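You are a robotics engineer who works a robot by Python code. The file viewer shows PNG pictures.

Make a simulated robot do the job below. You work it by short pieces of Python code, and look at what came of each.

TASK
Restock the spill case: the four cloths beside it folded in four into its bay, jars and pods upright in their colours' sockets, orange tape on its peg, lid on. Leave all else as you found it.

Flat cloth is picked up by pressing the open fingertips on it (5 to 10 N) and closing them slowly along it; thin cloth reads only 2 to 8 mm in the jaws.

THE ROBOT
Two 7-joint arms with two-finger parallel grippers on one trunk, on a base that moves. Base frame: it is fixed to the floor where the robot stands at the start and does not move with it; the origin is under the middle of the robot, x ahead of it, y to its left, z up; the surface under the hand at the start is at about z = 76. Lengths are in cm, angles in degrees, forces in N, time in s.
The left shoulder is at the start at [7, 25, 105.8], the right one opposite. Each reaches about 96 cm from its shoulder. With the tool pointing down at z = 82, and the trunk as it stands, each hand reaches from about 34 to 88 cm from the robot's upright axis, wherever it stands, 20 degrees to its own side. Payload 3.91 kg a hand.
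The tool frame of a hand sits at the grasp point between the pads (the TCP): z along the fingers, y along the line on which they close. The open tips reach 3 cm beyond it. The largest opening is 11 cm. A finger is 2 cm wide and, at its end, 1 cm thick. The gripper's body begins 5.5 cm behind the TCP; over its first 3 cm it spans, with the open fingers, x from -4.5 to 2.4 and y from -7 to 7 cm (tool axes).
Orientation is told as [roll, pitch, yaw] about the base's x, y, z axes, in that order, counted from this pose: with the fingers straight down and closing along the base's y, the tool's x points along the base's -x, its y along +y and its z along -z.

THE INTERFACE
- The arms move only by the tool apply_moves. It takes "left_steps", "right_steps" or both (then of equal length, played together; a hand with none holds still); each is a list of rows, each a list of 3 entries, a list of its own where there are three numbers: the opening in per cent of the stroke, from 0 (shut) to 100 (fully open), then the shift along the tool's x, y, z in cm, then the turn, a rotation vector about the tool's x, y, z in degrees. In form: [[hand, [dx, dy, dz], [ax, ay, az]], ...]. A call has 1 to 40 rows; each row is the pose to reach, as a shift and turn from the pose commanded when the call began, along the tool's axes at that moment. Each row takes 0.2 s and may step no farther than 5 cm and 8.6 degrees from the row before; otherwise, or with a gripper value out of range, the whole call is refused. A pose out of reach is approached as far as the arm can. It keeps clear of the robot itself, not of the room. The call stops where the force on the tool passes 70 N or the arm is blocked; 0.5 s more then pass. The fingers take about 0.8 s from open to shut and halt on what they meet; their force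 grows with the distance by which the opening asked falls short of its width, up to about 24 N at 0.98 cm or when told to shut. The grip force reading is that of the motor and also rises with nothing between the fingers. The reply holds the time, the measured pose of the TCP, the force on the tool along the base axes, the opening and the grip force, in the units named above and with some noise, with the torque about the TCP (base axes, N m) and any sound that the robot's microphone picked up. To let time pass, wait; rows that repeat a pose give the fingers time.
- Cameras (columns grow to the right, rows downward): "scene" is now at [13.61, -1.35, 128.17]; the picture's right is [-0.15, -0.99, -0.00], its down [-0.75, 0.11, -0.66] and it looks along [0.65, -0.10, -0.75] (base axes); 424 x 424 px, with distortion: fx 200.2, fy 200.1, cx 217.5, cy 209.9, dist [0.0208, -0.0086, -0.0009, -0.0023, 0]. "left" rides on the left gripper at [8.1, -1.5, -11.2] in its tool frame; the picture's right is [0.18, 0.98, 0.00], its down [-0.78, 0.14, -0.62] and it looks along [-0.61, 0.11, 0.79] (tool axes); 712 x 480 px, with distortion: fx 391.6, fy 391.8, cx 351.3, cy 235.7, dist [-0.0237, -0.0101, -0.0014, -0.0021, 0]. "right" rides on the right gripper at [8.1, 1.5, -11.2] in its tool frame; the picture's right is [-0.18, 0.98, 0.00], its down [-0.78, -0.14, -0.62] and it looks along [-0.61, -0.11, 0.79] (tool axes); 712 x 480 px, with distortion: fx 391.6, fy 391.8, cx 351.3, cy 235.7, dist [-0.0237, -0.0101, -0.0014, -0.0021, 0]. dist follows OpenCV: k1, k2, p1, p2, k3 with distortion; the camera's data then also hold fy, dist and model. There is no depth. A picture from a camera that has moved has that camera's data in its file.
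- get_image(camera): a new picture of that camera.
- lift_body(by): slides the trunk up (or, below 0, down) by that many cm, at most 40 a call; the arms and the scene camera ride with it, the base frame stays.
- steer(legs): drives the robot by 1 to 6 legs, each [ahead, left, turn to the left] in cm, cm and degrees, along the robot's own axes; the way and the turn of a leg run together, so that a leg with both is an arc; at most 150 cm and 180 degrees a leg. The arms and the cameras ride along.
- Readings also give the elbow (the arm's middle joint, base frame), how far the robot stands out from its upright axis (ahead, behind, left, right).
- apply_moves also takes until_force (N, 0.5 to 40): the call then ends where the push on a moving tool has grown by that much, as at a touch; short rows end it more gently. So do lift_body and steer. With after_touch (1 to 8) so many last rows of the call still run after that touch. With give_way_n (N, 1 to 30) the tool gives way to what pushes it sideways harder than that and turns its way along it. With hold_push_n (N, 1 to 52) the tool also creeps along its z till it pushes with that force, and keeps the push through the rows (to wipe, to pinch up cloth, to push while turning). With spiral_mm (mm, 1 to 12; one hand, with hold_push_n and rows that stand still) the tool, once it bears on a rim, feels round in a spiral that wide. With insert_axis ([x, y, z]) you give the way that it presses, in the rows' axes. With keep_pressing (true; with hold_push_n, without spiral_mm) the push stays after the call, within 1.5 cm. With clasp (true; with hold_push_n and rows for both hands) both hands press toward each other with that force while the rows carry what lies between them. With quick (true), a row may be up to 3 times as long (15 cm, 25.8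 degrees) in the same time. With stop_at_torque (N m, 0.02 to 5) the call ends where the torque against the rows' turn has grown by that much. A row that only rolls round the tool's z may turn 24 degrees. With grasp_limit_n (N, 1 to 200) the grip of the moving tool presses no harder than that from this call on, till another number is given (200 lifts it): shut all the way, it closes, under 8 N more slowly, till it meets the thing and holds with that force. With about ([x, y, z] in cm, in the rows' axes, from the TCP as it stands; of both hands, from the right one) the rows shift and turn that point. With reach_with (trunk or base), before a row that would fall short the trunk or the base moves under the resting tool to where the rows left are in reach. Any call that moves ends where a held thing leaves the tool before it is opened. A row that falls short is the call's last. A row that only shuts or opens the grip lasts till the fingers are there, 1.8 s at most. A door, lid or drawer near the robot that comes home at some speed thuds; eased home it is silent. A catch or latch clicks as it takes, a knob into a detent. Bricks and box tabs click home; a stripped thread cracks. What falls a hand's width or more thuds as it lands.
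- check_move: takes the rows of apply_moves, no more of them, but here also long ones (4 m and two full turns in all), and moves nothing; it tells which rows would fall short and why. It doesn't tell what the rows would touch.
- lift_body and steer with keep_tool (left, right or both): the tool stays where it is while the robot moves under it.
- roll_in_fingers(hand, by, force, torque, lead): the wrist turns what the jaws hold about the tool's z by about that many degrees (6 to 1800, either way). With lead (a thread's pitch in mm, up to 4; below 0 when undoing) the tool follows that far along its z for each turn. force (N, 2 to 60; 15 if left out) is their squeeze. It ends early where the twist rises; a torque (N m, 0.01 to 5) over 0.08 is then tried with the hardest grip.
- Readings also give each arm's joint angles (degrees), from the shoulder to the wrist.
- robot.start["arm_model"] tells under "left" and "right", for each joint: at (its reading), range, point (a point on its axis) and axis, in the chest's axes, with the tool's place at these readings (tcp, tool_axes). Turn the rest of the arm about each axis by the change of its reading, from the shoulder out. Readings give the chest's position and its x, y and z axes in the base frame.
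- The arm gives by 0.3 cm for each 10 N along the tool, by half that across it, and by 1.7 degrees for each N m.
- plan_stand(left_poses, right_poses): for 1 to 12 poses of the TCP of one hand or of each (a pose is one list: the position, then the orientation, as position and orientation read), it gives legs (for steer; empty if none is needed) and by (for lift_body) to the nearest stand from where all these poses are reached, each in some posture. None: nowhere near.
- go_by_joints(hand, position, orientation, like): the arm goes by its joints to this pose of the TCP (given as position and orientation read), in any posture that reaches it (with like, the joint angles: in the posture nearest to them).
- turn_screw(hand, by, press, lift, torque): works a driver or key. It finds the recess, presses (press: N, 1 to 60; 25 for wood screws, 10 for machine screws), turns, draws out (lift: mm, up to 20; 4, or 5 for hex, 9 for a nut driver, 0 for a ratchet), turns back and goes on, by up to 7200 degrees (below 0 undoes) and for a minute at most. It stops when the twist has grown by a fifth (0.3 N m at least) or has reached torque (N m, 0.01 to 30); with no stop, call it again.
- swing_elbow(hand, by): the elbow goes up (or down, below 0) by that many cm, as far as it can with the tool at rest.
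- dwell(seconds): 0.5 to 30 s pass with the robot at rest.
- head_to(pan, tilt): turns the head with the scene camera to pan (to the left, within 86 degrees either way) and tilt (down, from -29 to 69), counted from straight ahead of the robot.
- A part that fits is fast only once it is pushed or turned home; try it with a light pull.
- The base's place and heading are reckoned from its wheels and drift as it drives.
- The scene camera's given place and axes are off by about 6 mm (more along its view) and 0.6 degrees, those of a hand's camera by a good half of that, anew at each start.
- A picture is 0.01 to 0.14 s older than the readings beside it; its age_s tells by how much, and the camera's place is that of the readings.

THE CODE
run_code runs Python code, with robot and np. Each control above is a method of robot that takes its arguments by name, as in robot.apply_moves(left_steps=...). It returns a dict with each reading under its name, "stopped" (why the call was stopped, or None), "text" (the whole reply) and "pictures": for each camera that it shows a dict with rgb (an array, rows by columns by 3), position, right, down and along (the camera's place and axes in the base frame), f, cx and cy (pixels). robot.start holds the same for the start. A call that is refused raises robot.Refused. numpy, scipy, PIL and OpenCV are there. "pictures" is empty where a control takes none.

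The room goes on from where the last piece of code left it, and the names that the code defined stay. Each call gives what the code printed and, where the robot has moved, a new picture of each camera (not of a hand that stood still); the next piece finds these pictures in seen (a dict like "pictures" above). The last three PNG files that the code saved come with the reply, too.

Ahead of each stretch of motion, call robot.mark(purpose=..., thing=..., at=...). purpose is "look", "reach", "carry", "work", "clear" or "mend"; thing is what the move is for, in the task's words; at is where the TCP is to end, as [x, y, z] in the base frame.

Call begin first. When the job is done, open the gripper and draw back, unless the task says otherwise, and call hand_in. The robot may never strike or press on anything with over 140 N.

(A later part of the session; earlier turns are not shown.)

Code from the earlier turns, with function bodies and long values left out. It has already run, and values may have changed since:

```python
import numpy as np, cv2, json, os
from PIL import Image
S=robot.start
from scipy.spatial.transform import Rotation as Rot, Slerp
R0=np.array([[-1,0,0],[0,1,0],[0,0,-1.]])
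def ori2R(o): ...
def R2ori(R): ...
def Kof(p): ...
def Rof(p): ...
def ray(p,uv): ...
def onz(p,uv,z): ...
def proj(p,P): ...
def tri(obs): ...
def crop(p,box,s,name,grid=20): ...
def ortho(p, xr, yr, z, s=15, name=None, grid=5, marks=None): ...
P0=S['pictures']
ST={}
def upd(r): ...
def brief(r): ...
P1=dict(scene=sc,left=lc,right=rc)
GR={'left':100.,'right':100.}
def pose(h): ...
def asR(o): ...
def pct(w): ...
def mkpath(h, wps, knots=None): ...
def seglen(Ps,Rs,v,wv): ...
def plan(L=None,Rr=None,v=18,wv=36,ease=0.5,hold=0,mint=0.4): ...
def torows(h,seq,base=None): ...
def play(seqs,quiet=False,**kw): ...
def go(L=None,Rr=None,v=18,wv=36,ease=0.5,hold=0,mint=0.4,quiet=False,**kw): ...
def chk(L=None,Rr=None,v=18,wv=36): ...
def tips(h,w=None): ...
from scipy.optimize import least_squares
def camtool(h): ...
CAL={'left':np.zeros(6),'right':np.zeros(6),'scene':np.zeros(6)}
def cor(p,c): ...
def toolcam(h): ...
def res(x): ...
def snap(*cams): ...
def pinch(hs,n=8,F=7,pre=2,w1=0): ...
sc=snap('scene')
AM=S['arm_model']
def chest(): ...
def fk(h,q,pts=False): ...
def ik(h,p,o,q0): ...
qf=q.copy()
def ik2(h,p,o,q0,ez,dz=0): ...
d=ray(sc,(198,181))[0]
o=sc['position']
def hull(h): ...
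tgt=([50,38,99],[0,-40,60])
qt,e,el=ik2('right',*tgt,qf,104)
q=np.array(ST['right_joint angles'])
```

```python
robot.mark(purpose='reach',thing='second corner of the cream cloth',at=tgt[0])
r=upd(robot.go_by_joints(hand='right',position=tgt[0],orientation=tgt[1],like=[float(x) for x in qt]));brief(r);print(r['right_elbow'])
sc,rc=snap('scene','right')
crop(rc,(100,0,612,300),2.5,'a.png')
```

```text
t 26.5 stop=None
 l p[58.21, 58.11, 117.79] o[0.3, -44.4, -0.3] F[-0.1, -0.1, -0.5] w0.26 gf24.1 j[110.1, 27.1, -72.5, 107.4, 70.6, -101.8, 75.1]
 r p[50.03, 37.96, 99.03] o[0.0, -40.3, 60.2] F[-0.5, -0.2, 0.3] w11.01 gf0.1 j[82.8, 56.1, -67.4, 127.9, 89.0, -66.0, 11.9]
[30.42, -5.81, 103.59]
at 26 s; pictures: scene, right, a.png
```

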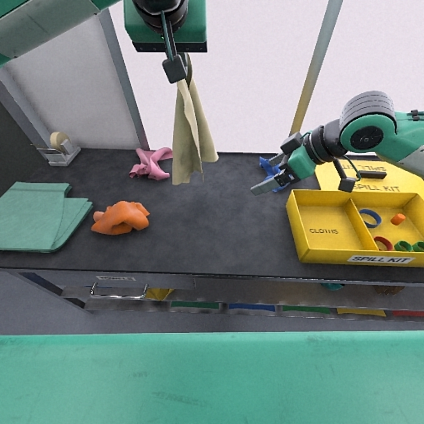

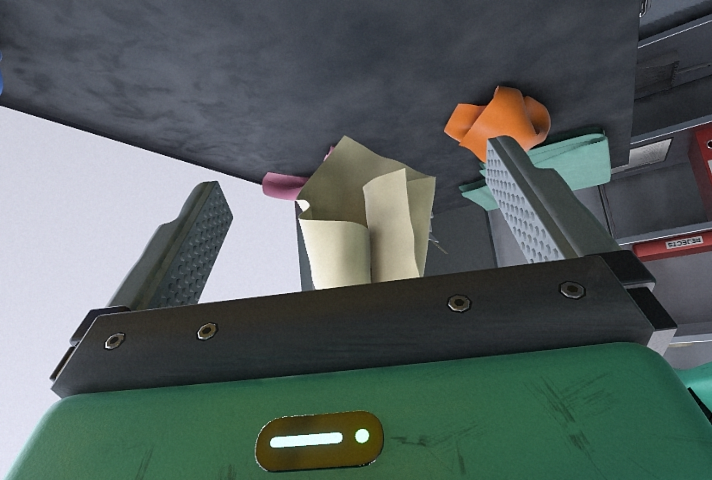

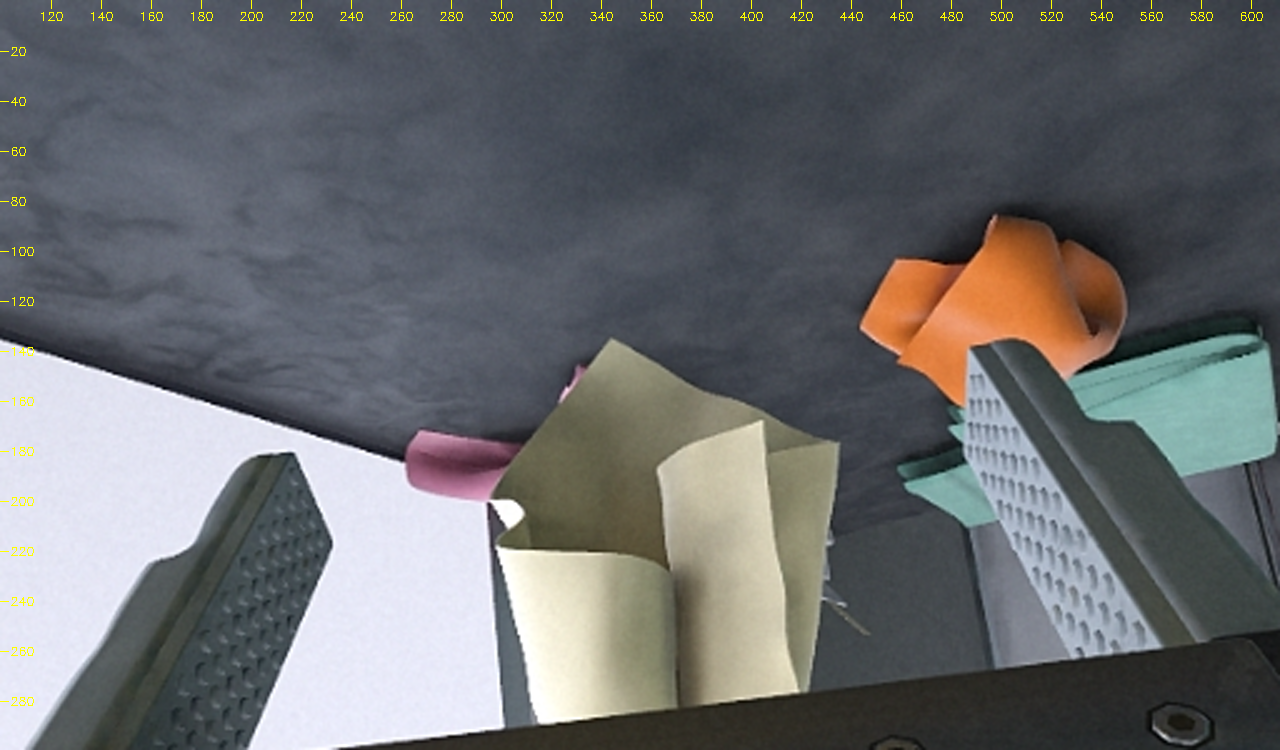

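```python
sc2,rc2=snap('scene','right');print(ST['t'])
def up(p,box,s,name=None,grid=10):
    # upright (rotated 180) crop with labels in source pixels
    x0,y0,x1,y1=[int(v) for v in box];im=p['rgb']
    x0=max(x0,0);y0=max(y0,0);x1=min(x1,im.shape[1]);y1=min(y1,im.shape[0])
    c=np.ascontiguousarray(cv2.resize(im[y0:y1,x0:x1],None,fx=s,fy=s,interpolation=cv2.INTER_CUBIC)[::-1,::-1])
    for x in range((x0//grid+1)*grid,x1,grid):
        X=int((x1-x-.5)*s);cv2.line(c,(X,0),(X,8),(255,255,0),1);cv2.putText(c,str(x),(X-12,20),0,.4,(255,255,0),1)
    for y in range((y0//grid+1)*grid,y1,grid):
        Y=int((y1-y-.5)*s);cv2.line(c,(0,Y),(8,Y),(255,255,0),1);cv2.putText(c,str(y),(10,Y+4),0,.4,(255,255,0),1)
    if name: Image.fromarray(c).save(name)
    return c
def side(name,*ims):
    H=max(i.shape[0] for i in ims)
    Image.fromarray(np.hstack([np.pad(i,((0,H-i.shape[0]),(0,4),(0,0))) for i in ims])).save(name)
side('a.png',crop(sc,(155,70,235,200),7,None,10),crop(sc2,(155,70,235,200),7,None,10))
side('b.png',up(rc,(280,120,450,295),4,None,20),up(rc2,(280,120,450,295),4,None,20))
```

```text
26.5
at 26 s; pictures: a.png, b.png
```

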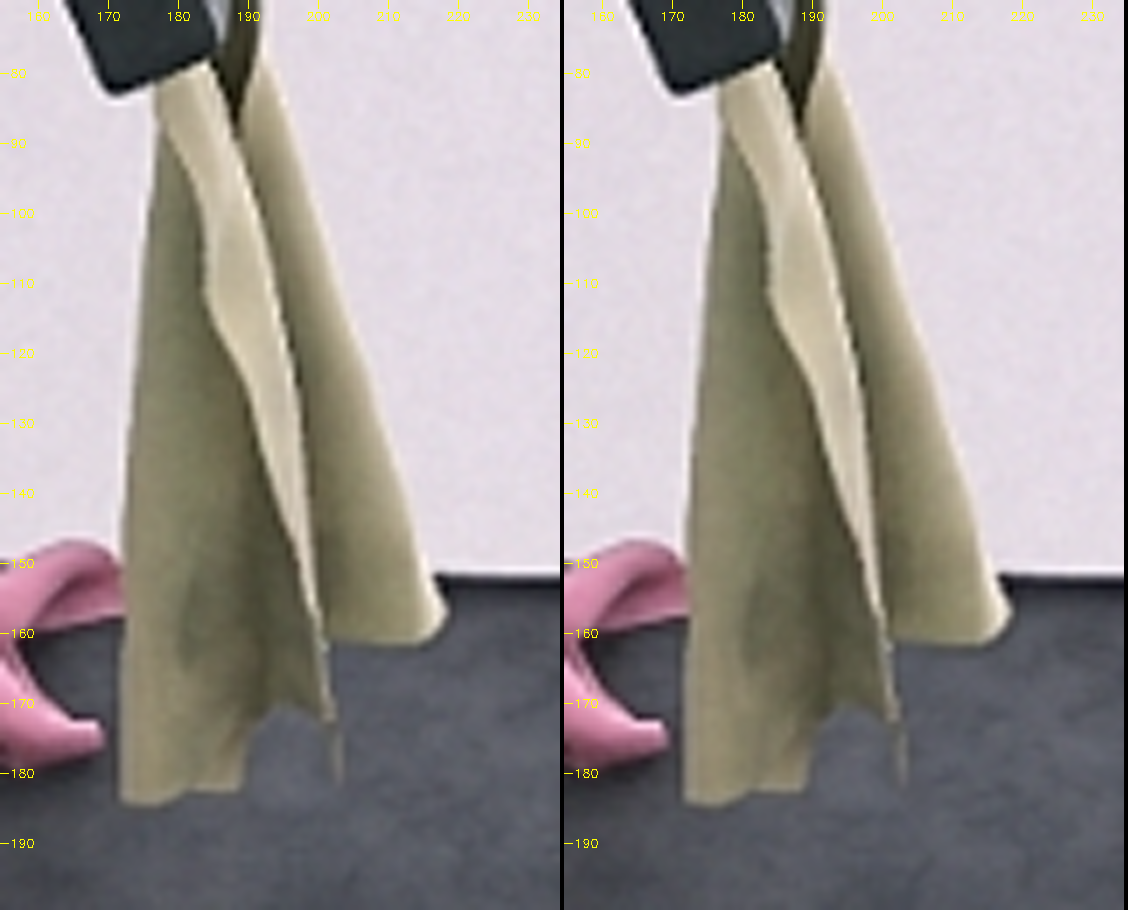

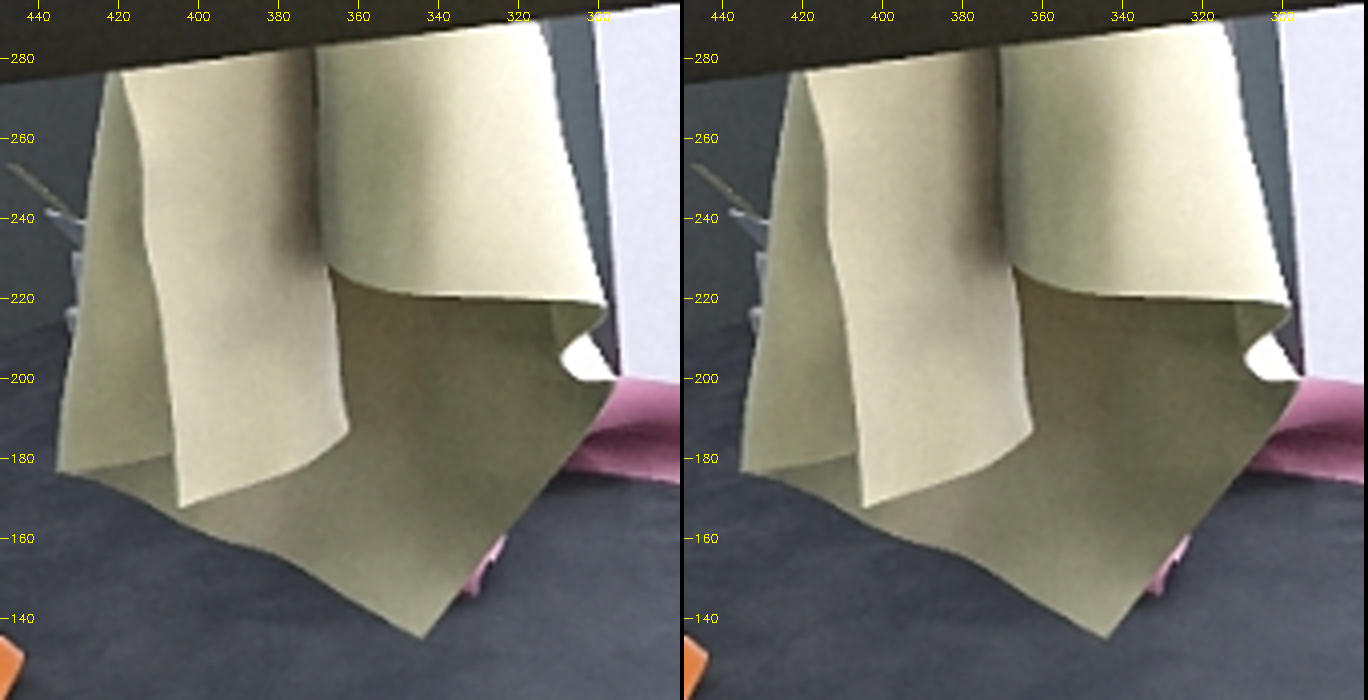

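```python
A=tips('left').mean(0);print(A)
for n,u,v in(('B',(203.3,181.5),(404.7,167.7)),('C',(189,182.5),(344,135)),('fold',(172,184),(435.5,176.5)),('Bbend',(202,172),(362.5,187)),('f2',(218.5,157),(298,218.5)),('Bedge',(199,156),(413,230))):
    X,e=tri([(sc,u),(rc,v)]);print(n,X,np.round(e,2),np.linalg.norm(X-A).round(1))
t=tips('right');print(proj(sc,t))
crop(sc,(240,140,310,210),12,'a.png',10)
```

```text
[ 60.31  58.11 115.65]
B [56.   55.11 90.19] [0.35 0.35] 26.0
C [65.84 60.92 81.18] [0.57 0.57] 35.0
fold [57.17 64.34 88.34] [0.44 0.44] 28.2
Bbend [60.6  55.61 90.17] [0.64 0.64] 25.6
f2 [64.16 50.6  92.94] [0.72 0.72] 24.2
Bedge [57.28 56.   96.29] [0.82 0.82] 19.7
[[270.96 157.97]
 [275.62 163.97]
 [254.07 183.95]
 [259.54 190.46]]
at 26 s; pictures: a.png
```

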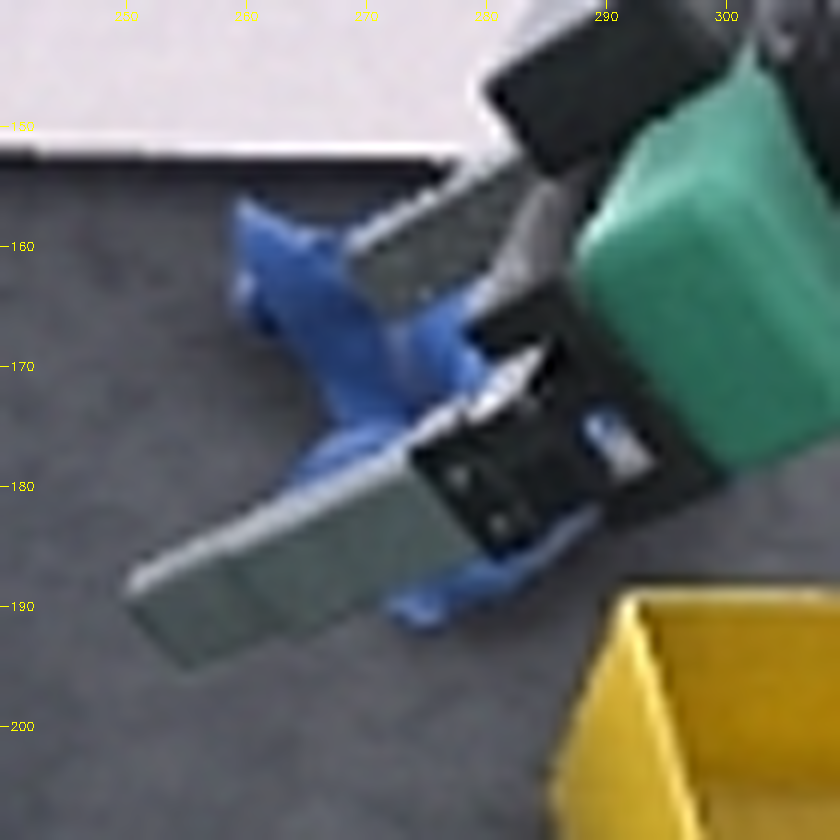

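```python
def drawtips(p,h,st,box,s=12):
    c=crop(p,box,s,None,10)
    P,R=np.array(st[h+'_position']),ori2R(st[h+'_orientation']);w=st[h+'_grip_width']
    for sy in(-1,1):
        q=np.array([P+R@np.array([x,sy*(w/2+y),3]) for x,y in((-1,.09),(1,.09),(1,1),(-1,1))])
        uv=(proj(p,q)-[box[0],box[1]]+.5)*s
        cv2.polylines(c,[uv.astype('i4')],True,(255,0,0),1)
    return c
ST1={'left_position':[67.84,65.8,103.01],'left_orientation':[0.4,0.6,-0.4],'left_grip_width':11.01,'right_position':[43.92,13.74,95.79],'right_orientation':[0,0.3,-0.5],'right_grip_width':11.01}
side('a.png',drawtips(P1['scene'],'left',ST1,(130,110,195,140),10),drawtips(P1['scene'],'right',ST1,(335,190,410,220),10))
side('b.png',drawtips(P0['scene'],'left',S,(95,120,165,150),10),drawtips(P0['scene'],'right',S,(302,180,375,210),10))
```

```text
at 26 s; pictures: a.png, b.png
```

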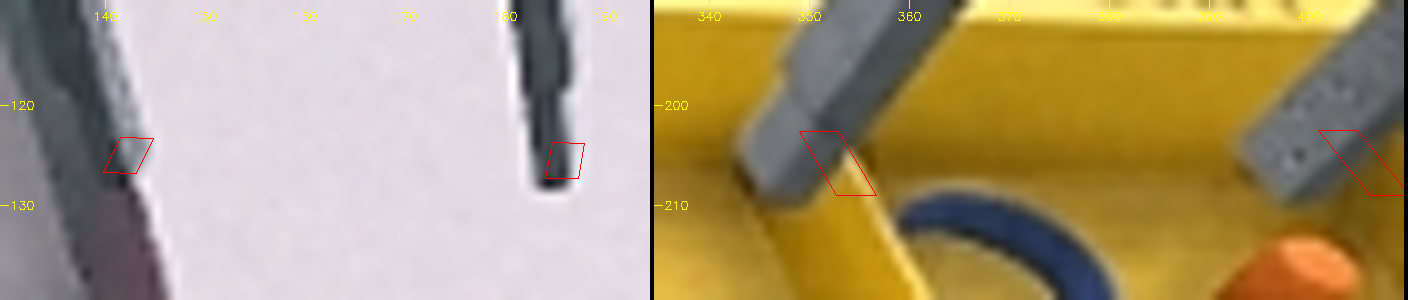

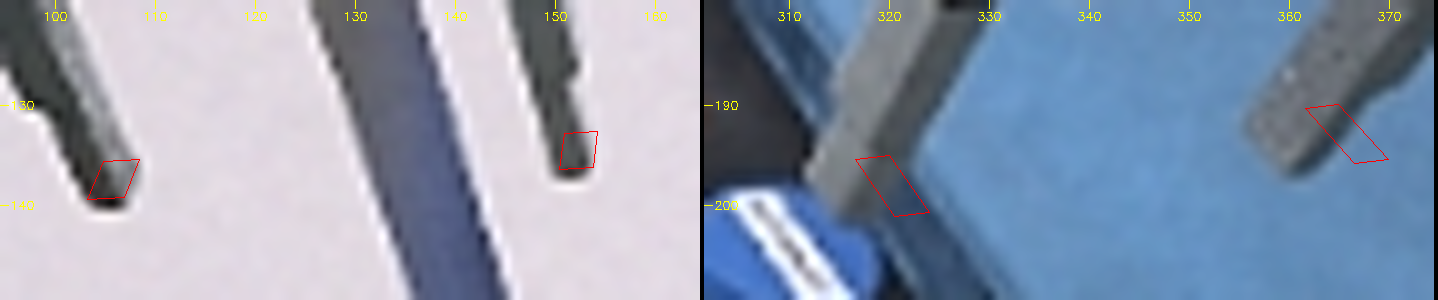

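```python
def tipc(st,h,sy):
    P,R=np.array(st[h+'_position']),ori2R(st[h+'_orientation']);return P+R@np.array([0,sy*(st[h+'_grip_width']/2+.5),3])
SO=[]
def addso(p,st,h,offs,grp):
    for sy,o in offs.items():
        X=tipc(st,h,sy);SO.append((p,X,proj(p,X)+o,grp))
addso(P1['scene'],ST1,'left',{1:(-.5,1),-1:(-1.2,1)},0)
addso(P1['scene'],ST1,'right',{1:(-6.5,1.5),-1:(-8,1.5)},1)
addso(P0['scene'],S,'left',{1:(0,1.2),-1:(-.7,1)},0)
addso(P0['scene'],S,'right',{1:(-5.3,1),-1:(-6.3,1.5)},1)
addso(sc,ST,'right',{1:(-3,3),-1:(-2.8,2.5)},2)
SO.append((P1['scene'],np.array([80.7,65.1,76.0]),np.array([181.7,167]),3))
def res(x):
    out=[]
    for p,X,uv,g in SO: out+=list((proj(cor(p,x[:6]),X+x[6+3*g:9+3*g])-uv)/0.5)
    return out+list(x[:2]/.5)+[x[2]/.9]+list(x[3:6]/.5)+list(x[6:]/.22)
f=least_squares(res,np.zeros(18));print(f.x,np.round(f.fun,1))
CAL['scene']=f.x[:6]
sc=cor(sc,CAL['scene'])
for n,u,v in(('B',(203.3,181.5),(404.7,167.7)),('C',(189,182.5),(344,135)),('fold',(172,184),(435.5,176.5)),('Bbend',(202,172),(362.5,187)),('f2',(218.5,157),(298,218.5))):
    X,e=tri([(sc,u),(rc,v)]);print(n,X,np.round(e,2),np.linalg.norm(X-A).round(1))
```

```text
[ 0.31 -0.33 -0.98 -0.13  0.29 -0.15  0.11 -0.09  0.12  0.09  0.14 -0.05 -0.18 -0.05 -0.12 -0.03  0.04 -0.03] [-0.1  0.3  0.2  0.7  0.2 -0.5  0.1 -0.2 -0.3 -0.6 -0.   0.2  0.2  0.7 -0.   0.1  0.1 -1.  -0.3  0.5  0.2 -0.2  0.6 -0.7 -1.1 -0.3  0.6 -0.3  0.5 -0.4  0.5
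  0.4  0.6 -0.2 -0.8 -0.2 -0.5 -0.2  0.2 -0.2]
B [55.84 54.57 90.54] [0.19 0.19] 25.7
C [65.52 60.33 81.64] [0.43 0.43] 34.5
fold [57.08 63.89 88.61] [0.3 0.3] 27.8
Bbend [60.39 55.09 90.53] [0.44 0.44] 25.3
f2 [63.89 50.09 93.33] [0.45 0.45] 24.0
at 26 s; pictures: none, as the robot has not moved
```

```python
def tcp_for(tip,o,back=0): return np.array(tip,float)-asR(o)[:,2]*(3+back)
oB=[0,-72,6]
pre=tcp_for([58.6,54.9,90.8],oB,6.5);print(pre)
WR=[([48.5,46,97],[0,-58,32],7),(pre,oB,4.5)]
r=chk(Rr=WR)
if 'every row' in r['text']:
    robot.mark(purpose='reach',thing='second corner of the cream cloth',at=list(map(float,tcp_for([58.6,54.9,90.8],oB))))
    r=go(Rr=WR,hold=1);print(r['right_elbow'])
    sc3,rc3=snap('scene','right')
    side('a.png',crop(sc3,(155,110,255,220),7,None,10),up(rc3,(220,40,480,280),3,None,20))
```

```text
[49.61 53.96 93.74]
rows 12 every row is in reach
t 30.0 stop=None
 l p[58.21, 58.17, 117.81] o[0.2, -44.3, -0.2] F[-0.2, 0.3, -0.4] w0.26 gf24.2 j[110.1, 27.0, -72.5, 107.3, 70.6, -101.8, 75.1]
 r p[49.59, 53.91, 93.65] o[-0.5, -71.9, 6.6] F[-0.3, 0.1, 0.1] w4.64 gf0.0 j[72.6, 15.3, -87.3, 130.9, 1.7, -109.5, 86.0]
 right joints allow a turn about the tool's z of: [140.0, -230.0]
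[44.21, 17.7, 94.21]
at 30 s; pictures: scene, right, a.png
```

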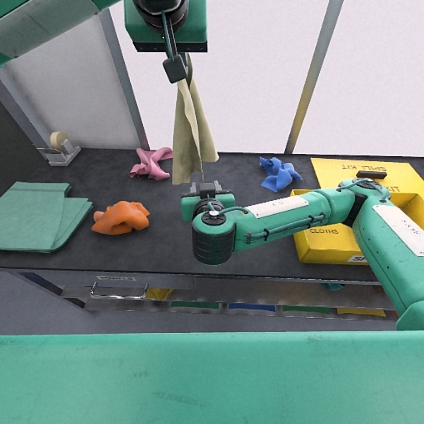

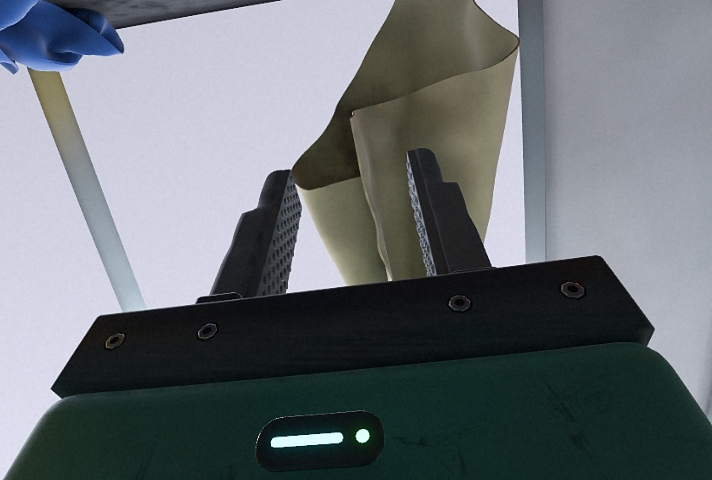

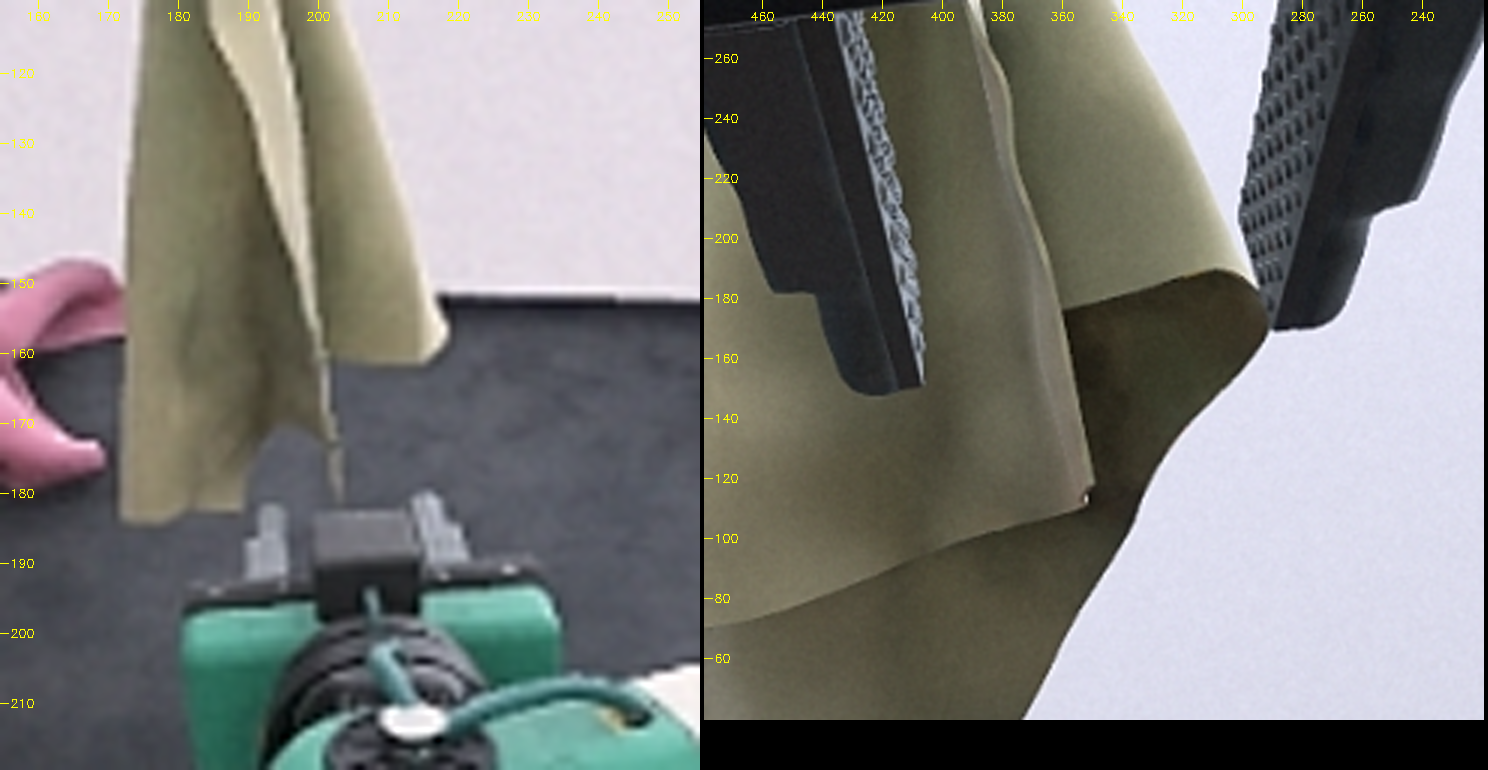

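```python
print(proj(rc3,[[55.84,54.57,90.54],[60.39,55.09,90.53]]))
X,e=tri([(sc3,(203.3,181.5)),(rc,(404.7,167.7)),(rc3,(349.5,117))]);print(X,e)
X2,e=tri([(rc,(404.7,167.7)),(rc3,(349.5,117))]);print(X2,e)
```

```text
[[347.33 121.86]
 [352.88 116.2 ]]
[55.95 54.72 90.41] [0.164884032811293, 0.22357630888867772, 0.0743859278950005]
[56.11 54.77 90.46] [0.12591314988421196, 0.12591314988417382]
at 30 s; pictures: none, as the robot has not moved
```

```python
g=tcp_for([58.6,55.0,90.6],oB)
r=go(Rr=[(g,oB,3.6)],v=8);print(r['right_elbow'])
pb=snap('right')
def shut(hs,n=4,w=0):
    a={}
    for h in hs:
        a[h+'_steps']=[[float(x),[0,0,0],[0,0,0]] for x in np.linspace(GR[h],pct(w),n+1)[1:]];GR[h]=pct(w)
    r=upd(robot.apply_moves(**a));brief(r);return r
r=shut(['right'],n=3)
sc4,rc4=snap('scene','right')
side('a.png',up(pb,(240,60,480,280),3,None,20),up(rc4,(240,60,480,280),3,None,20))
```

```text
t 31.7 stop=None
 l p[58.21, 58.17, 117.82] o[0.2, -44.4, -0.2] F[0.1, 0.2, -0.5] w0.26 gf24.0 j[110.1, 27.0, -72.5, 107.3, 70.6, -101.9, 75.1]
 r p[55.82, 54.7, 91.5] o[-0.6, -71.6, 6.3] F[-0.3, 0.0, 0.1] w3.78 gf0.1 j[72.1, 16.9, -87.2, 121.5, 1.4, -99.0, 85.6]
 right joints allow a turn about the tool's z of: [140.0, -220.0]
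[43.79, 16.61, 93.9]
t 33.1 stop=None
 l p[58.21, 58.17, 117.81] o[0.2, -44.4, -0.2] F[0.0, 0.1, -0.5] w0.26 gf23.5 j[110.1, 27.0, -72.5, 107.3, 70.6, -101.9, 75.1]
 r p[55.81, 54.69, 91.48] o[-1.0, -71.9, 6.6] F[-0.2, 0.0, 0.2] w0.19 gf24.3 j[72.0, 16.9, -87.4, 121.5, 1.0, -99.0, 85.6]
 right joints allow a turn about the tool's z of: [140.0, -220.0]
at 33 s; pictures: scene, right, a.png
```

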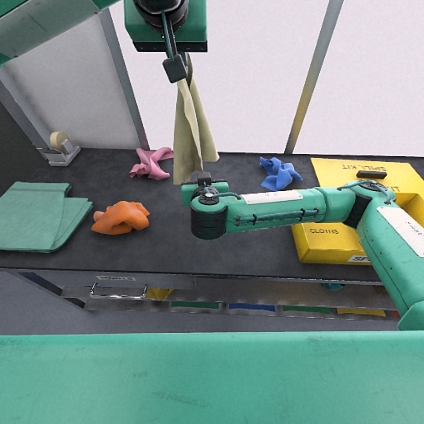

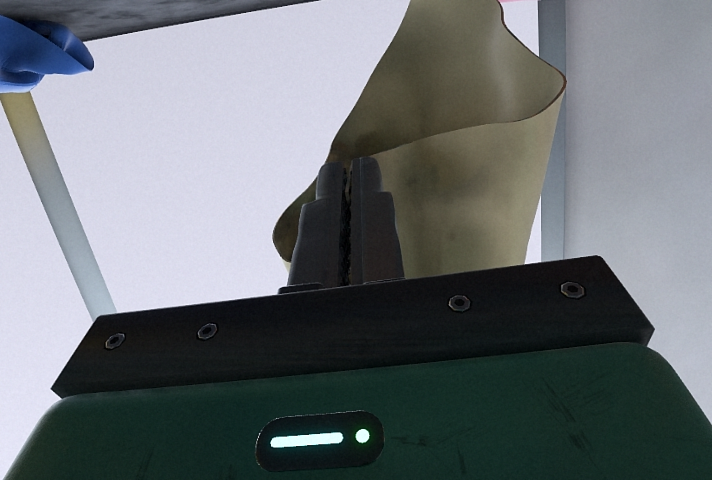

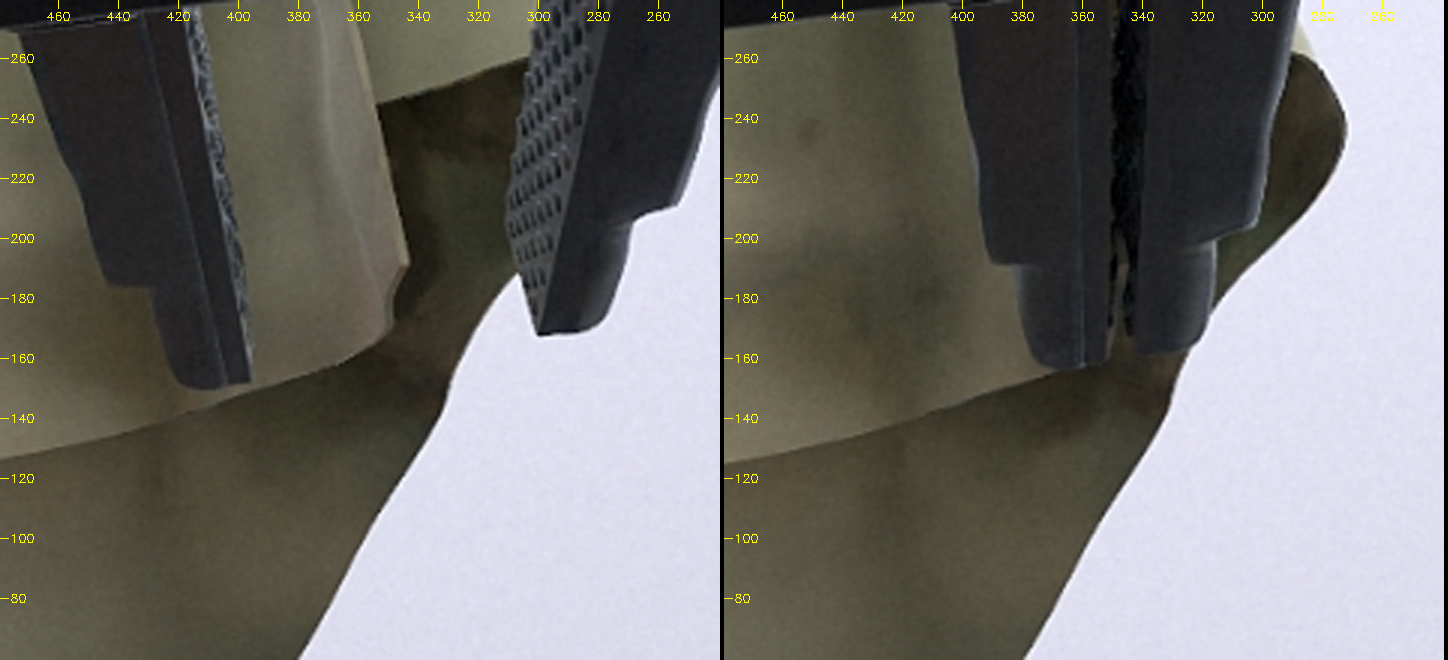

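```python
def O(yaw=0,fwd=0,left=0):
    return (Rot.from_euler('y',-fwd,degrees=True)*Rot.from_euler('x',left,degrees=True)*Rot.from_euler('z',yaw,degrees=True)).as_matrix()@R0
def simarm(h,seq,q0=None,dz=0):
    q=np.array(ST[h+'_joint angles'] if q0 is None else q0,float);rg=np.array(AM[h]['range']);out=[]
    for P,Q,g in seq:
        for it in range(5):
            p,R,J=fk(h,q,True)
            e=np.r_[(P-[0,0,dz]-p),30*Rot.from_matrix(Q@R.T).as_rotvec()]
            Jm=np.zeros((6,7))
            for i in range(7):
                d=q.copy();d[i]+=.01;p2,R2=fk(h,d);Jm[:,i]=np.r_[p2-p,30*Rot.from_matrix(R2@R.T).as_rotvec()]/.01
            dq=np.linalg.lstsq(Jm,e,rcond=1e-3)[0]
            fr=np.ones(7,bool)
            for k in range(3):
                bad=((q+dq<rg[:,0])|(q+dq>rg[:,1]))&fr
                if not bad.any():break
                fr&=~bad;dq=np.where(fr,0,np.clip(q+dq,rg[:,0],rg[:,1])-q)
                dq[fr]=np.linalg.lstsq(Jm[:,fr],e-Jm@dq,rcond=1e-3)[0]
            q=np.clip(q+np.clip(dq,-15,15),rg[:,0],rg[:,1])
        p,R,J=fk(h,q,True);out.append((q.copy(),J[3]+[0,0,dz],np.linalg.norm(p+[0,0,dz]-P)))
    return out
# test the model on the last approach
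sv=dict(ST);ST['right_position']=[50.03,37.96,99.03];ST['right_orientation']=[0,-40.3,60.2]
o=simarm('right',plan(Rr=WR)['right'],[82.8,56.1,-67.4,127.9,89.0,-66.0,11.9]);print(o[-1])
ST.update(sv)
def T(tip,o,w=None): return (tcp_for(tip,o),o,w)
WL=[T([64,63,113],O(45,40)),T([70,64,106],O(85,30)),T([70,64,97],O(85,30)),T([58,64,84],O(85,25)),T([46,64,80],O(85,20))]
WR=[T([63,48,96],O(0,60)@Rot.from_euler('z',-40,degrees=True).as_matrix()),T([70,40,106],O(85,30)),T([70,40,97],O(85,30)),T([58,40,84],O(85,25)),T([46,40,80],O(85,20))]
s=plan(WL,WR)
for dz in(0,8):
  for h in s:
    o=simarm(h,s[h],dz=dz)
    for k in range(0,len(o),5): print(dz,h,k,s[h][k][0],*o[k][:2],round(o[k][2],2))
r=chk(WL,WR)
```

```text
(array([  72.13,   15.61,  -86.9 ,  130.56,    1.46, -108.88,   85.71]), array([44.05, 17.61, 93.91]), np.float64(2.929642751054232e-14))
0 left 0 [ 58.31  58.39 117.77] [ 109.69   26.95  -72.6   106.65   70.29 -101.63   75.94] [ 41.55  92.93 118.56] 0.0
0 left 5 [ 60.9   62.28 116.18] [ 104.79   30.62  -69.49  104.81   69.23 -101.94  101.1 ] [ 41.4   95.27 115.39] 0.0
0 left 10 [ 65.26  63.62 113.4 ] [  99.91   29.44  -67.92   97.22   67.93 -101.71  123.25] [ 42.46  94.54 112.58] 0.0
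0 left 15 [ 68.5   64.   107.47] [ 93.29  28.34 -67.1   92.18  66.58 -99.76 142.4 ] [ 43.34  93.85 108.54] 0.0
0 left 20 [63.25 64.   91.21] [ 79.34  34.37 -72.95 106.98  59.01 -93.26 152.36] [41.   97.49 99.95] 0.0
0 left 25 [47.77 64.   83.32] [ 70.1   39.51 -77.04 129.91  56.88 -98.41 169.64] [ 37.74 100.45  95.17] 0.0
0 right 0 [55.93 54.47 91.63] [ 72.42  17.55 -87.29 121.26   2.12 -98.15  84.55] [43.79 16.3  94.19] 0.0
0 right 5 [58.99 49.81 95.62] [ 84.23  23.83 -86.57 120.59  23.02 -94.86  59.7 ] [ 44.03  12.13 102.16] 0.0
0 right 10 [ 64.38  43.84 102.92] [ 97.44  31.57 -83.42 110.15  53.82 -84.35  18.34] [ 41.57   7.24 110.59] 0.0
0 right 15 [ 68.5   40.   107.97] [105.01  29.25 -83.28  90.96  77.08 -89.26 -24.31] [ 41.37   8.69 115.33] 0.0
0 right 20 [63.25 40.   91.21] [ 93.03  34.36 -90.23 106.11  66.99 -82.21 -11.99] [ 40.86   5.57 107.61] 0.0
0 right 25 [47.77 40.   83.32] [ 86.5   38.66 -94.7  129.06  62.41 -86.67   6.64] [ 39.15   3.07 103.67] 0.0
8 left 0 [ 58.31  58.39 117.77] [103.42  29.02 -76.83 113.55  64.21 -98.27  81.15] [ 42.21  94.2  122.46] 0.0
8 left 5 [ 60.9   62.28 116.18] [ 97.74  33.02 -72.7  111.38  63.17 -98.26 105.34] [ 41.57  96.69 118.93] 0.0
8 left 10 [ 65.26  63.62 113.4 ] [ 92.32  31.78 -70.   103.13  62.27 -97.83 126.62] [ 42.32  95.95 115.78] 0.0
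8 left 15 [ 68.5   64.   107.47] [ 85.48  30.19 -68.55  96.57  60.88 -95.49 144.64] [ 42.83  94.98 111.61] 0.0
8 left 20 [63.25 64.   91.21] [ 71.62  34.68 -75.32 106.48  51.29 -87.94 152.97] [ 39.81  97.66 103.44] 0.0
8 left 25 [47.77 64.   83.32] [ 61.22  39.78 -80.96 126.74  45.54 -92.82 168.07] [ 35.61 100.59  98.54] 0.0
8 right 0 [55.93 54.47 91.63] [ 66.66  18.1  -94.01 117.19  -6.32 -93.77  89.45] [42.25 15.93 98.36] 0.0
8 right 5 [58.99 49.81 95.62] [ 79.19  23.84 -94.38 118.74  14.41 -91.12  65.06] [ 43.51  12.12 106.64] 0.0
8 right 10 [ 64.38  43.84 102.92] [ 94.77  32.17 -92.51 112.05  46.9  -78.2   25.08] [ 41.58   6.88 116.63] 0.0
8 right 15 [ 68.5   40.   107.97] [103.54  30.99 -92.64  95.48  74.83 -80.21 -19.22] [ 41.13   7.61 121.99] 0.0
8 right 20 [63.25 40.   91.21] [  91.52   33.57 -100.39  105.59   61.79  -73.11   -7.09] [ 41.18   6.01 114.36] 0.0
8 right 25 [47.77 40.   83.32] [  84.08   36.9  -105.99  125.9    52.85  -78.35   10.67] [ 39.66   4.01 109.85] 0.0
rows 28 every row is in reach
at 33 s; pictures: scene
```

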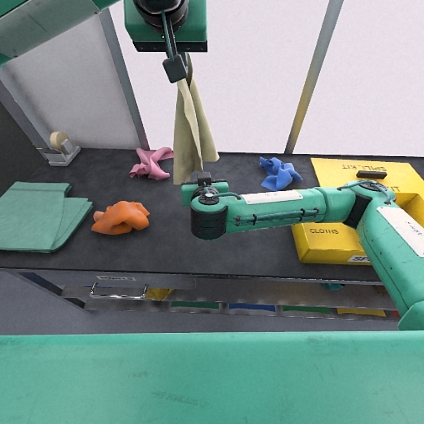

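```python
WL=[T([66,62.5,113],O(35,40)),T([73,64.2,106.5],O(65,32))]
WR=[T([65,47,97],O(0,60)@Rot.from_euler('z',-40,degrees=True).as_matrix()),T([73,39.8,106.5],O(85,32))]
s=plan(WL,WR)
def tipd(s): return np.array([np.linalg.norm(a[0]+3*a[1][:,2]-b[0]-3*b[1][:,2]) for a,b in zip(s['left'],s['right'])])
print(tipd(s));r=chk(WL,WR)
if 'every row' in r['text'] and tipd(s).max()<25.6:
    robot.mark(purpose='work',thing='spread the cream cloth',at=list(map(float,WR[-1][0])))
    r=go(WL,WR,hold=2)
    sc=snap('scene');crop(sc,(110,40,320,230),5,'a.png')
```

```text
[25.17 24.61 23.88 23.29 22.86 22.55 22.3  22.1  22.04 22.12 22.35 22.72 23.23 23.83 24.25 24.4 ]
rows 16 every row is in reach
t 37.4 stop=None
 l p[71.42, 63.98, 109.01] o[-30.0, -12.8, 68.4] F[-0.5, 0.3, -0.2] w0.26 gf23.8 j[96.2, 27.6, -69.3, 87.8, 66.4, -96.1, 119.9]
 r p[71.41, 39.76, 108.95] o[-31.8, -2.9, 85.5] F[-0.7, -0.4, -0.3] w0.19 gf23.8 j[105.6, 27.7, -83.3, 86.4, 75.6, -87.7, -26.9]
 left joints allow a turn about the tool's z of: [290.0, -60.0] | right joints allow a turn about the tool's z of: [210.0, -140.0]
at 38 s; pictures: scene, right, left, a.png
```

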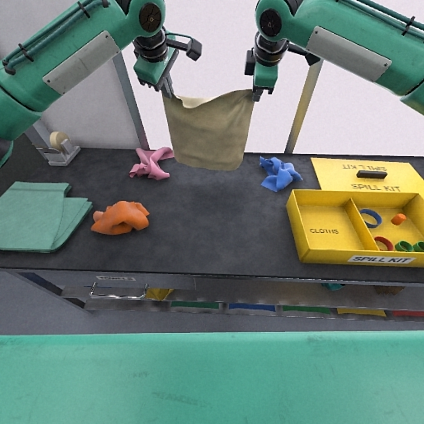

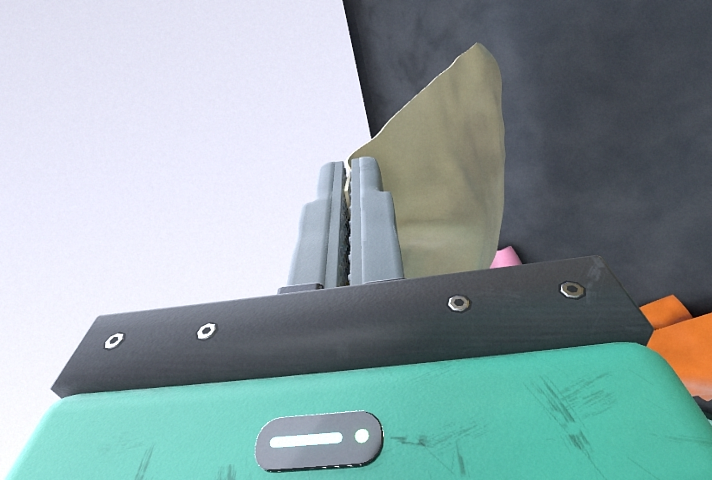

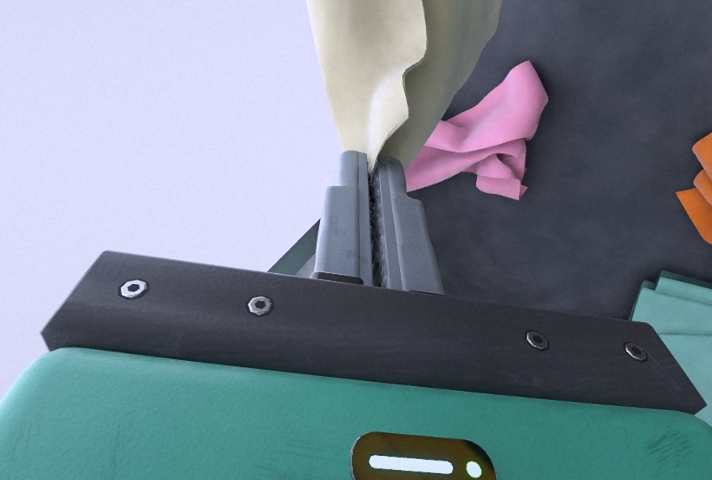

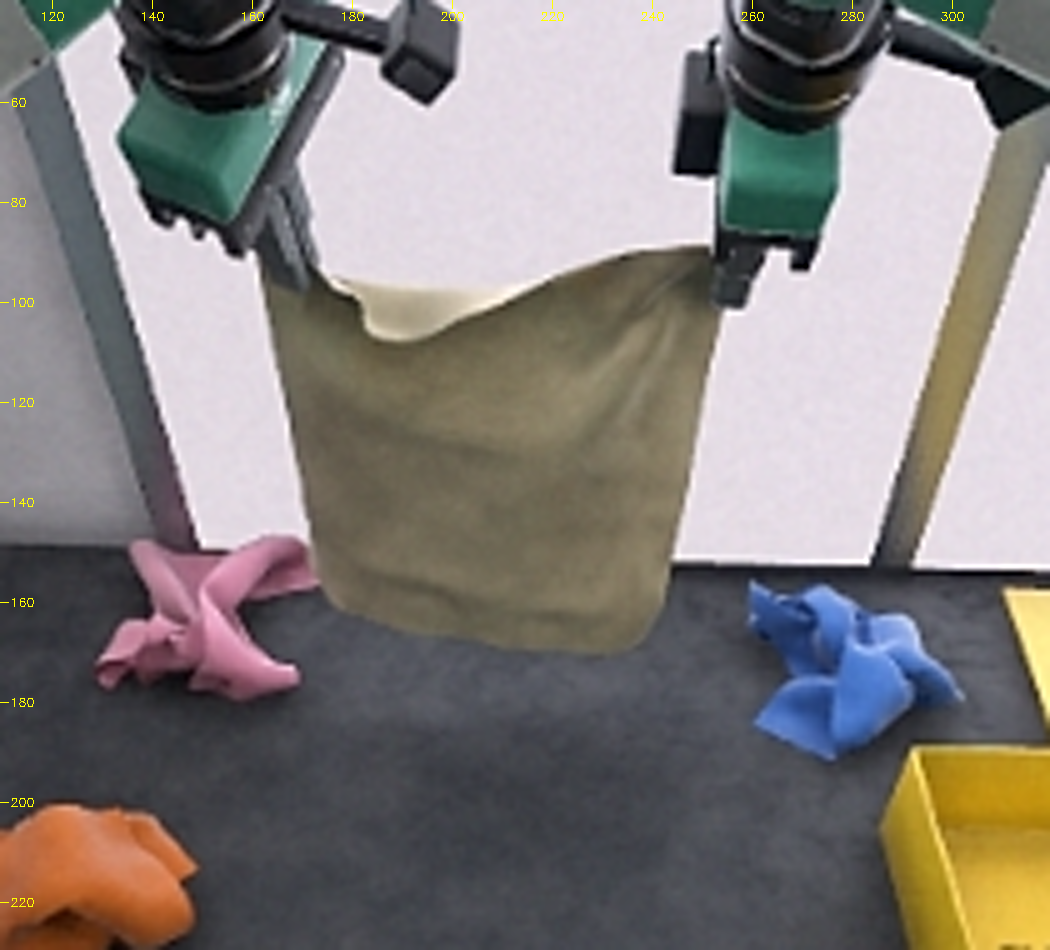

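```python
yl,yr=64.8,39.2
path=[(70.5,101,30),(58.5,88.5,24),(48.5,81,18),(44.5,79.2,15)]
WL=[T([x,yl,z],O(62,f)) for x,z,f in path];WR=[T([x,yr,z],O(85,f)) for x,z,f in path]
r=chk(WL,WR)
if 'every row' in r['text']:
    robot.mark(purpose='work',thing='lay the cream cloth flat',at=list(map(float,WR[-1][0])))
    r=go(WL,WR,v=14);print(r['left_elbow'],r['right_elbow'])
    sc,lc,rc=snap('scene','left','right')
    ortho(sc,(36,80),(30,74),76.1,s=22,name='a.png',grid=2,marks=[tips('left').mean(0),tips('right').mean(0)])
```

```text
rows 14 every row is in reach
t 42.5 stop=None
 l p[43.7, 64.92, 82.19] o[-13.0, -6.8, 62.8] F[0.1, 0.3, -0.2] w0.26 gf23.9 j[70.4, 41.8, -78.8, 134.1, 63.0, -98.4, 150.2]
 r p[43.8, 39.03, 82.11] o[-15.0, -1.4, 85.6] F[-0.4, -0.2, 0.3] w0.19 gf24.0 j[85.7, 40.4, -95.2, 133.2, 66.9, -87.1, 8.3]
 left joints allow a turn about the tool's z of: [340.0, -30.0] | right joints allow a turn about the tool's z of: [180.0, -190.0]
[36.82, 101.6, 95.69] [38.39, 1.99, 103.2]
at 43 s; pictures: scene, right, left, a.png
```

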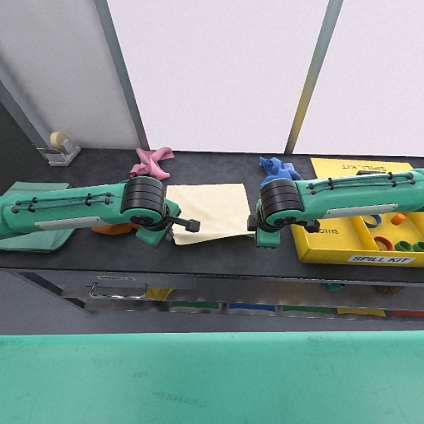

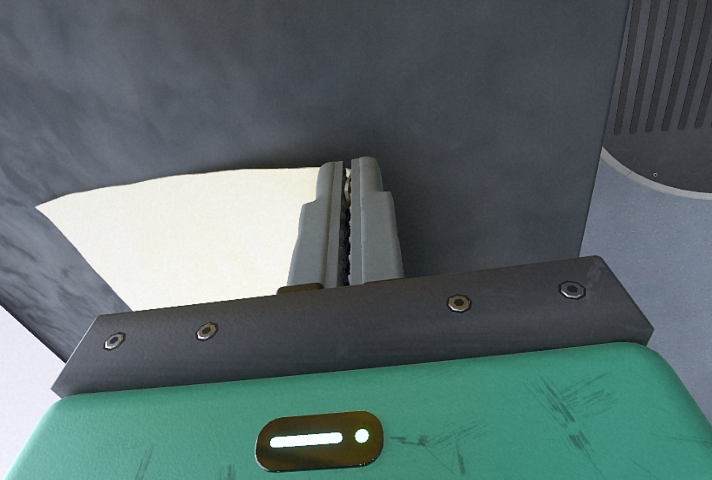

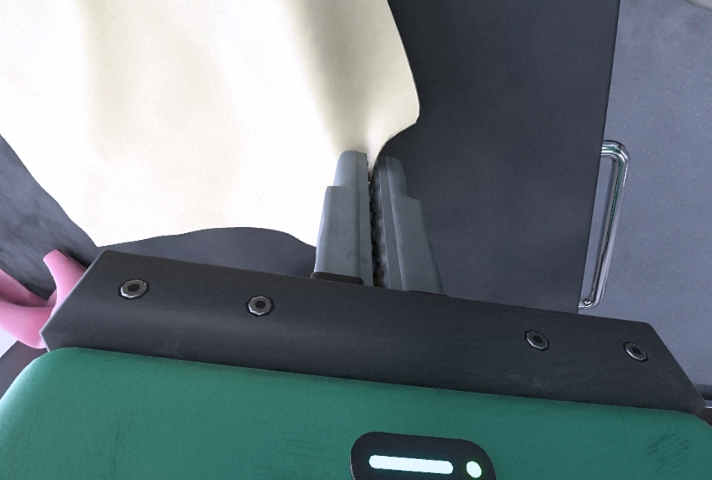

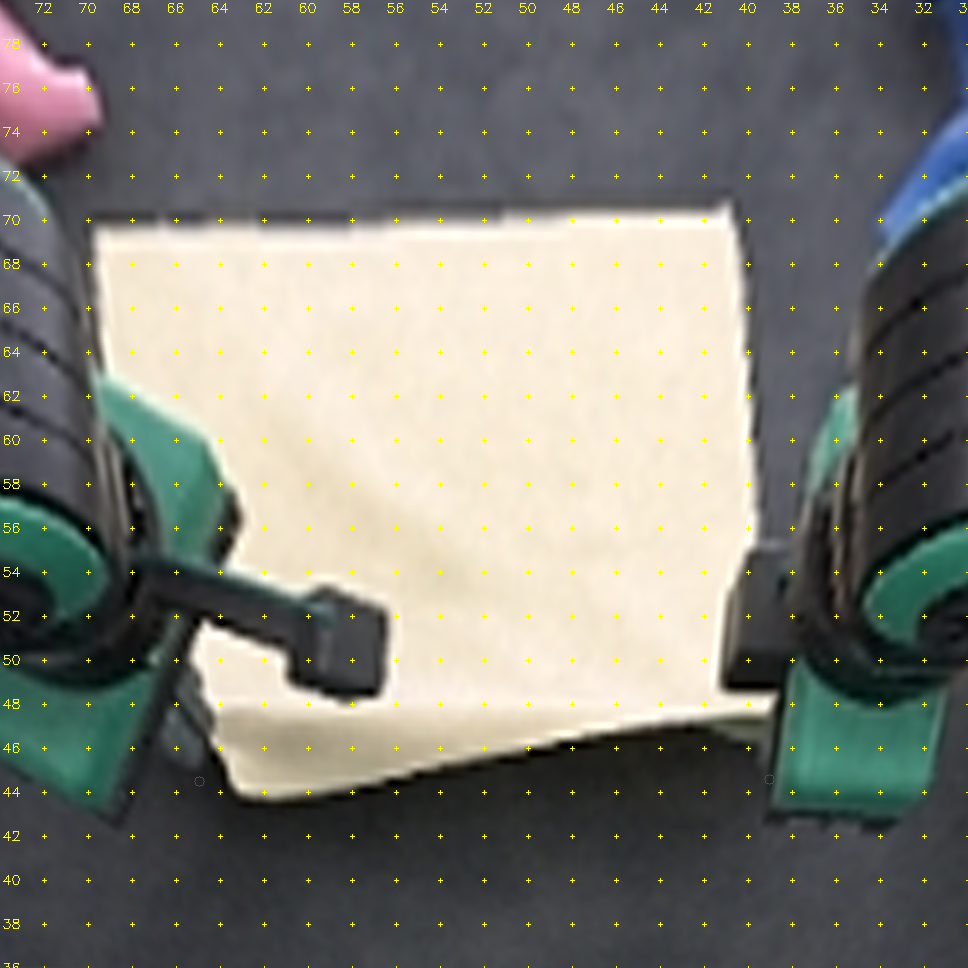

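```python
print(onz(rc,(35.5,207),76.05),onz(lc,(97,247),76.05))
cl,cr=np.array([69.6,69.7]),np.array([70.6,40.9])
WL=[T([49,65.3,83.5],O(70,10)),T([56,66,85.5],O(85,0)),T([63.5,66.6,82],O(100,-12)),T([67.1,66.9,77.3],O(110,-20))]
WR=[T([49.5,39.9,83.5],O(87,10)),T([56.8,40.8,85.5],O(90,0)),T([64.5,41.5,82],O(92,-12)),T([68.2,41.8,77.3],O(92,-20))]
s=plan(WL,WR,v=12);print(tipd(s));r=chk(WL,WR)
for h in s: o=simarm(h,s[h]);print(h,o[-1],min(x[1][2] for x in o))
```

```text
[71.93 41.   76.05] [69.4  69.78 76.05]
[25.84 25.72 25.57 25.44 25.34 25.29 25.25 25.21 25.19 25.17 25.14 25.12 25.12 25.13 25.12 25.12]
rows 12 every row is in reach
left (array([  75.95,   20.19,  -74.53,   60.37,   86.25, -107.93,  150.75]), array([44.46, 88.4 , 96.95]), np.float64(4.713207304057789e-14)) 95.74620361177719
right (array([ 84.08,  12.29, -91.25,  52.14,  99.83, -99.85, -51.86]), array([ 46.09,  19.83, 101.68]), np.float64(4.0194366942304644e-14)) 101.67691889047799
at 43 s; pictures: scene
```

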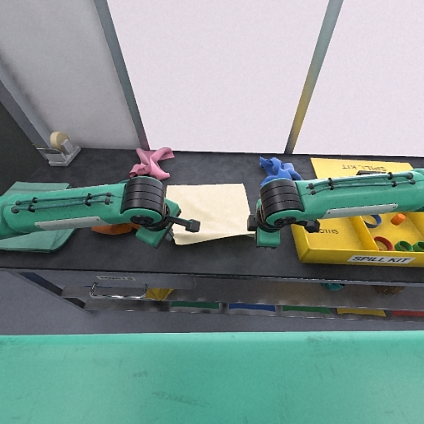

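```python
robot.mark(purpose='work',thing='first fold of the cream cloth',at=list(map(float,WR[-1][0])))
r=go(WL,WR,v=12)
sc,lc,rc=snap('scene','left','right')
mk=[tips('left').mean(0),tips('right').mean(0)]
ortho(sc,(46,80),(32,78),76.1,s=22,name='a.png',grid=2,marks=mk)
ortho(lc,(52,78),(56,78),76.1,s=24,name='b.png',grid=2,marks=mk);ortho(rc,(52,78),(34,56),76.1,s=24,name='c.png',grid=2,marks=mk)
```

```text
t 46.2 stop=None
 l p[68.1, 66.9, 80.2] o[18.4, -6.9, 108.7] F[-0.2, 0.4, 0.0] w0.26 gf24.1 j[77.8, 21.5, -78.1, 62.7, 89.1, -106.1, 152.0]
 r p[69.14, 41.76, 80.19] o[19.8, -0.6, 91.7] F[-0.8, -0.5, 0.8] w0.19 gf24.2 j[84.3, 13.3, -90.9, 54.6, 99.6, -99.7, -50.2]
 left joints allow a turn about the tool's z of: [320.0, -20.0] | right joints allow a turn about the tool's z of: [220.0, -120.0]
at 46 s; pictures: scene, right, left, a.png, b.png, c.png
```

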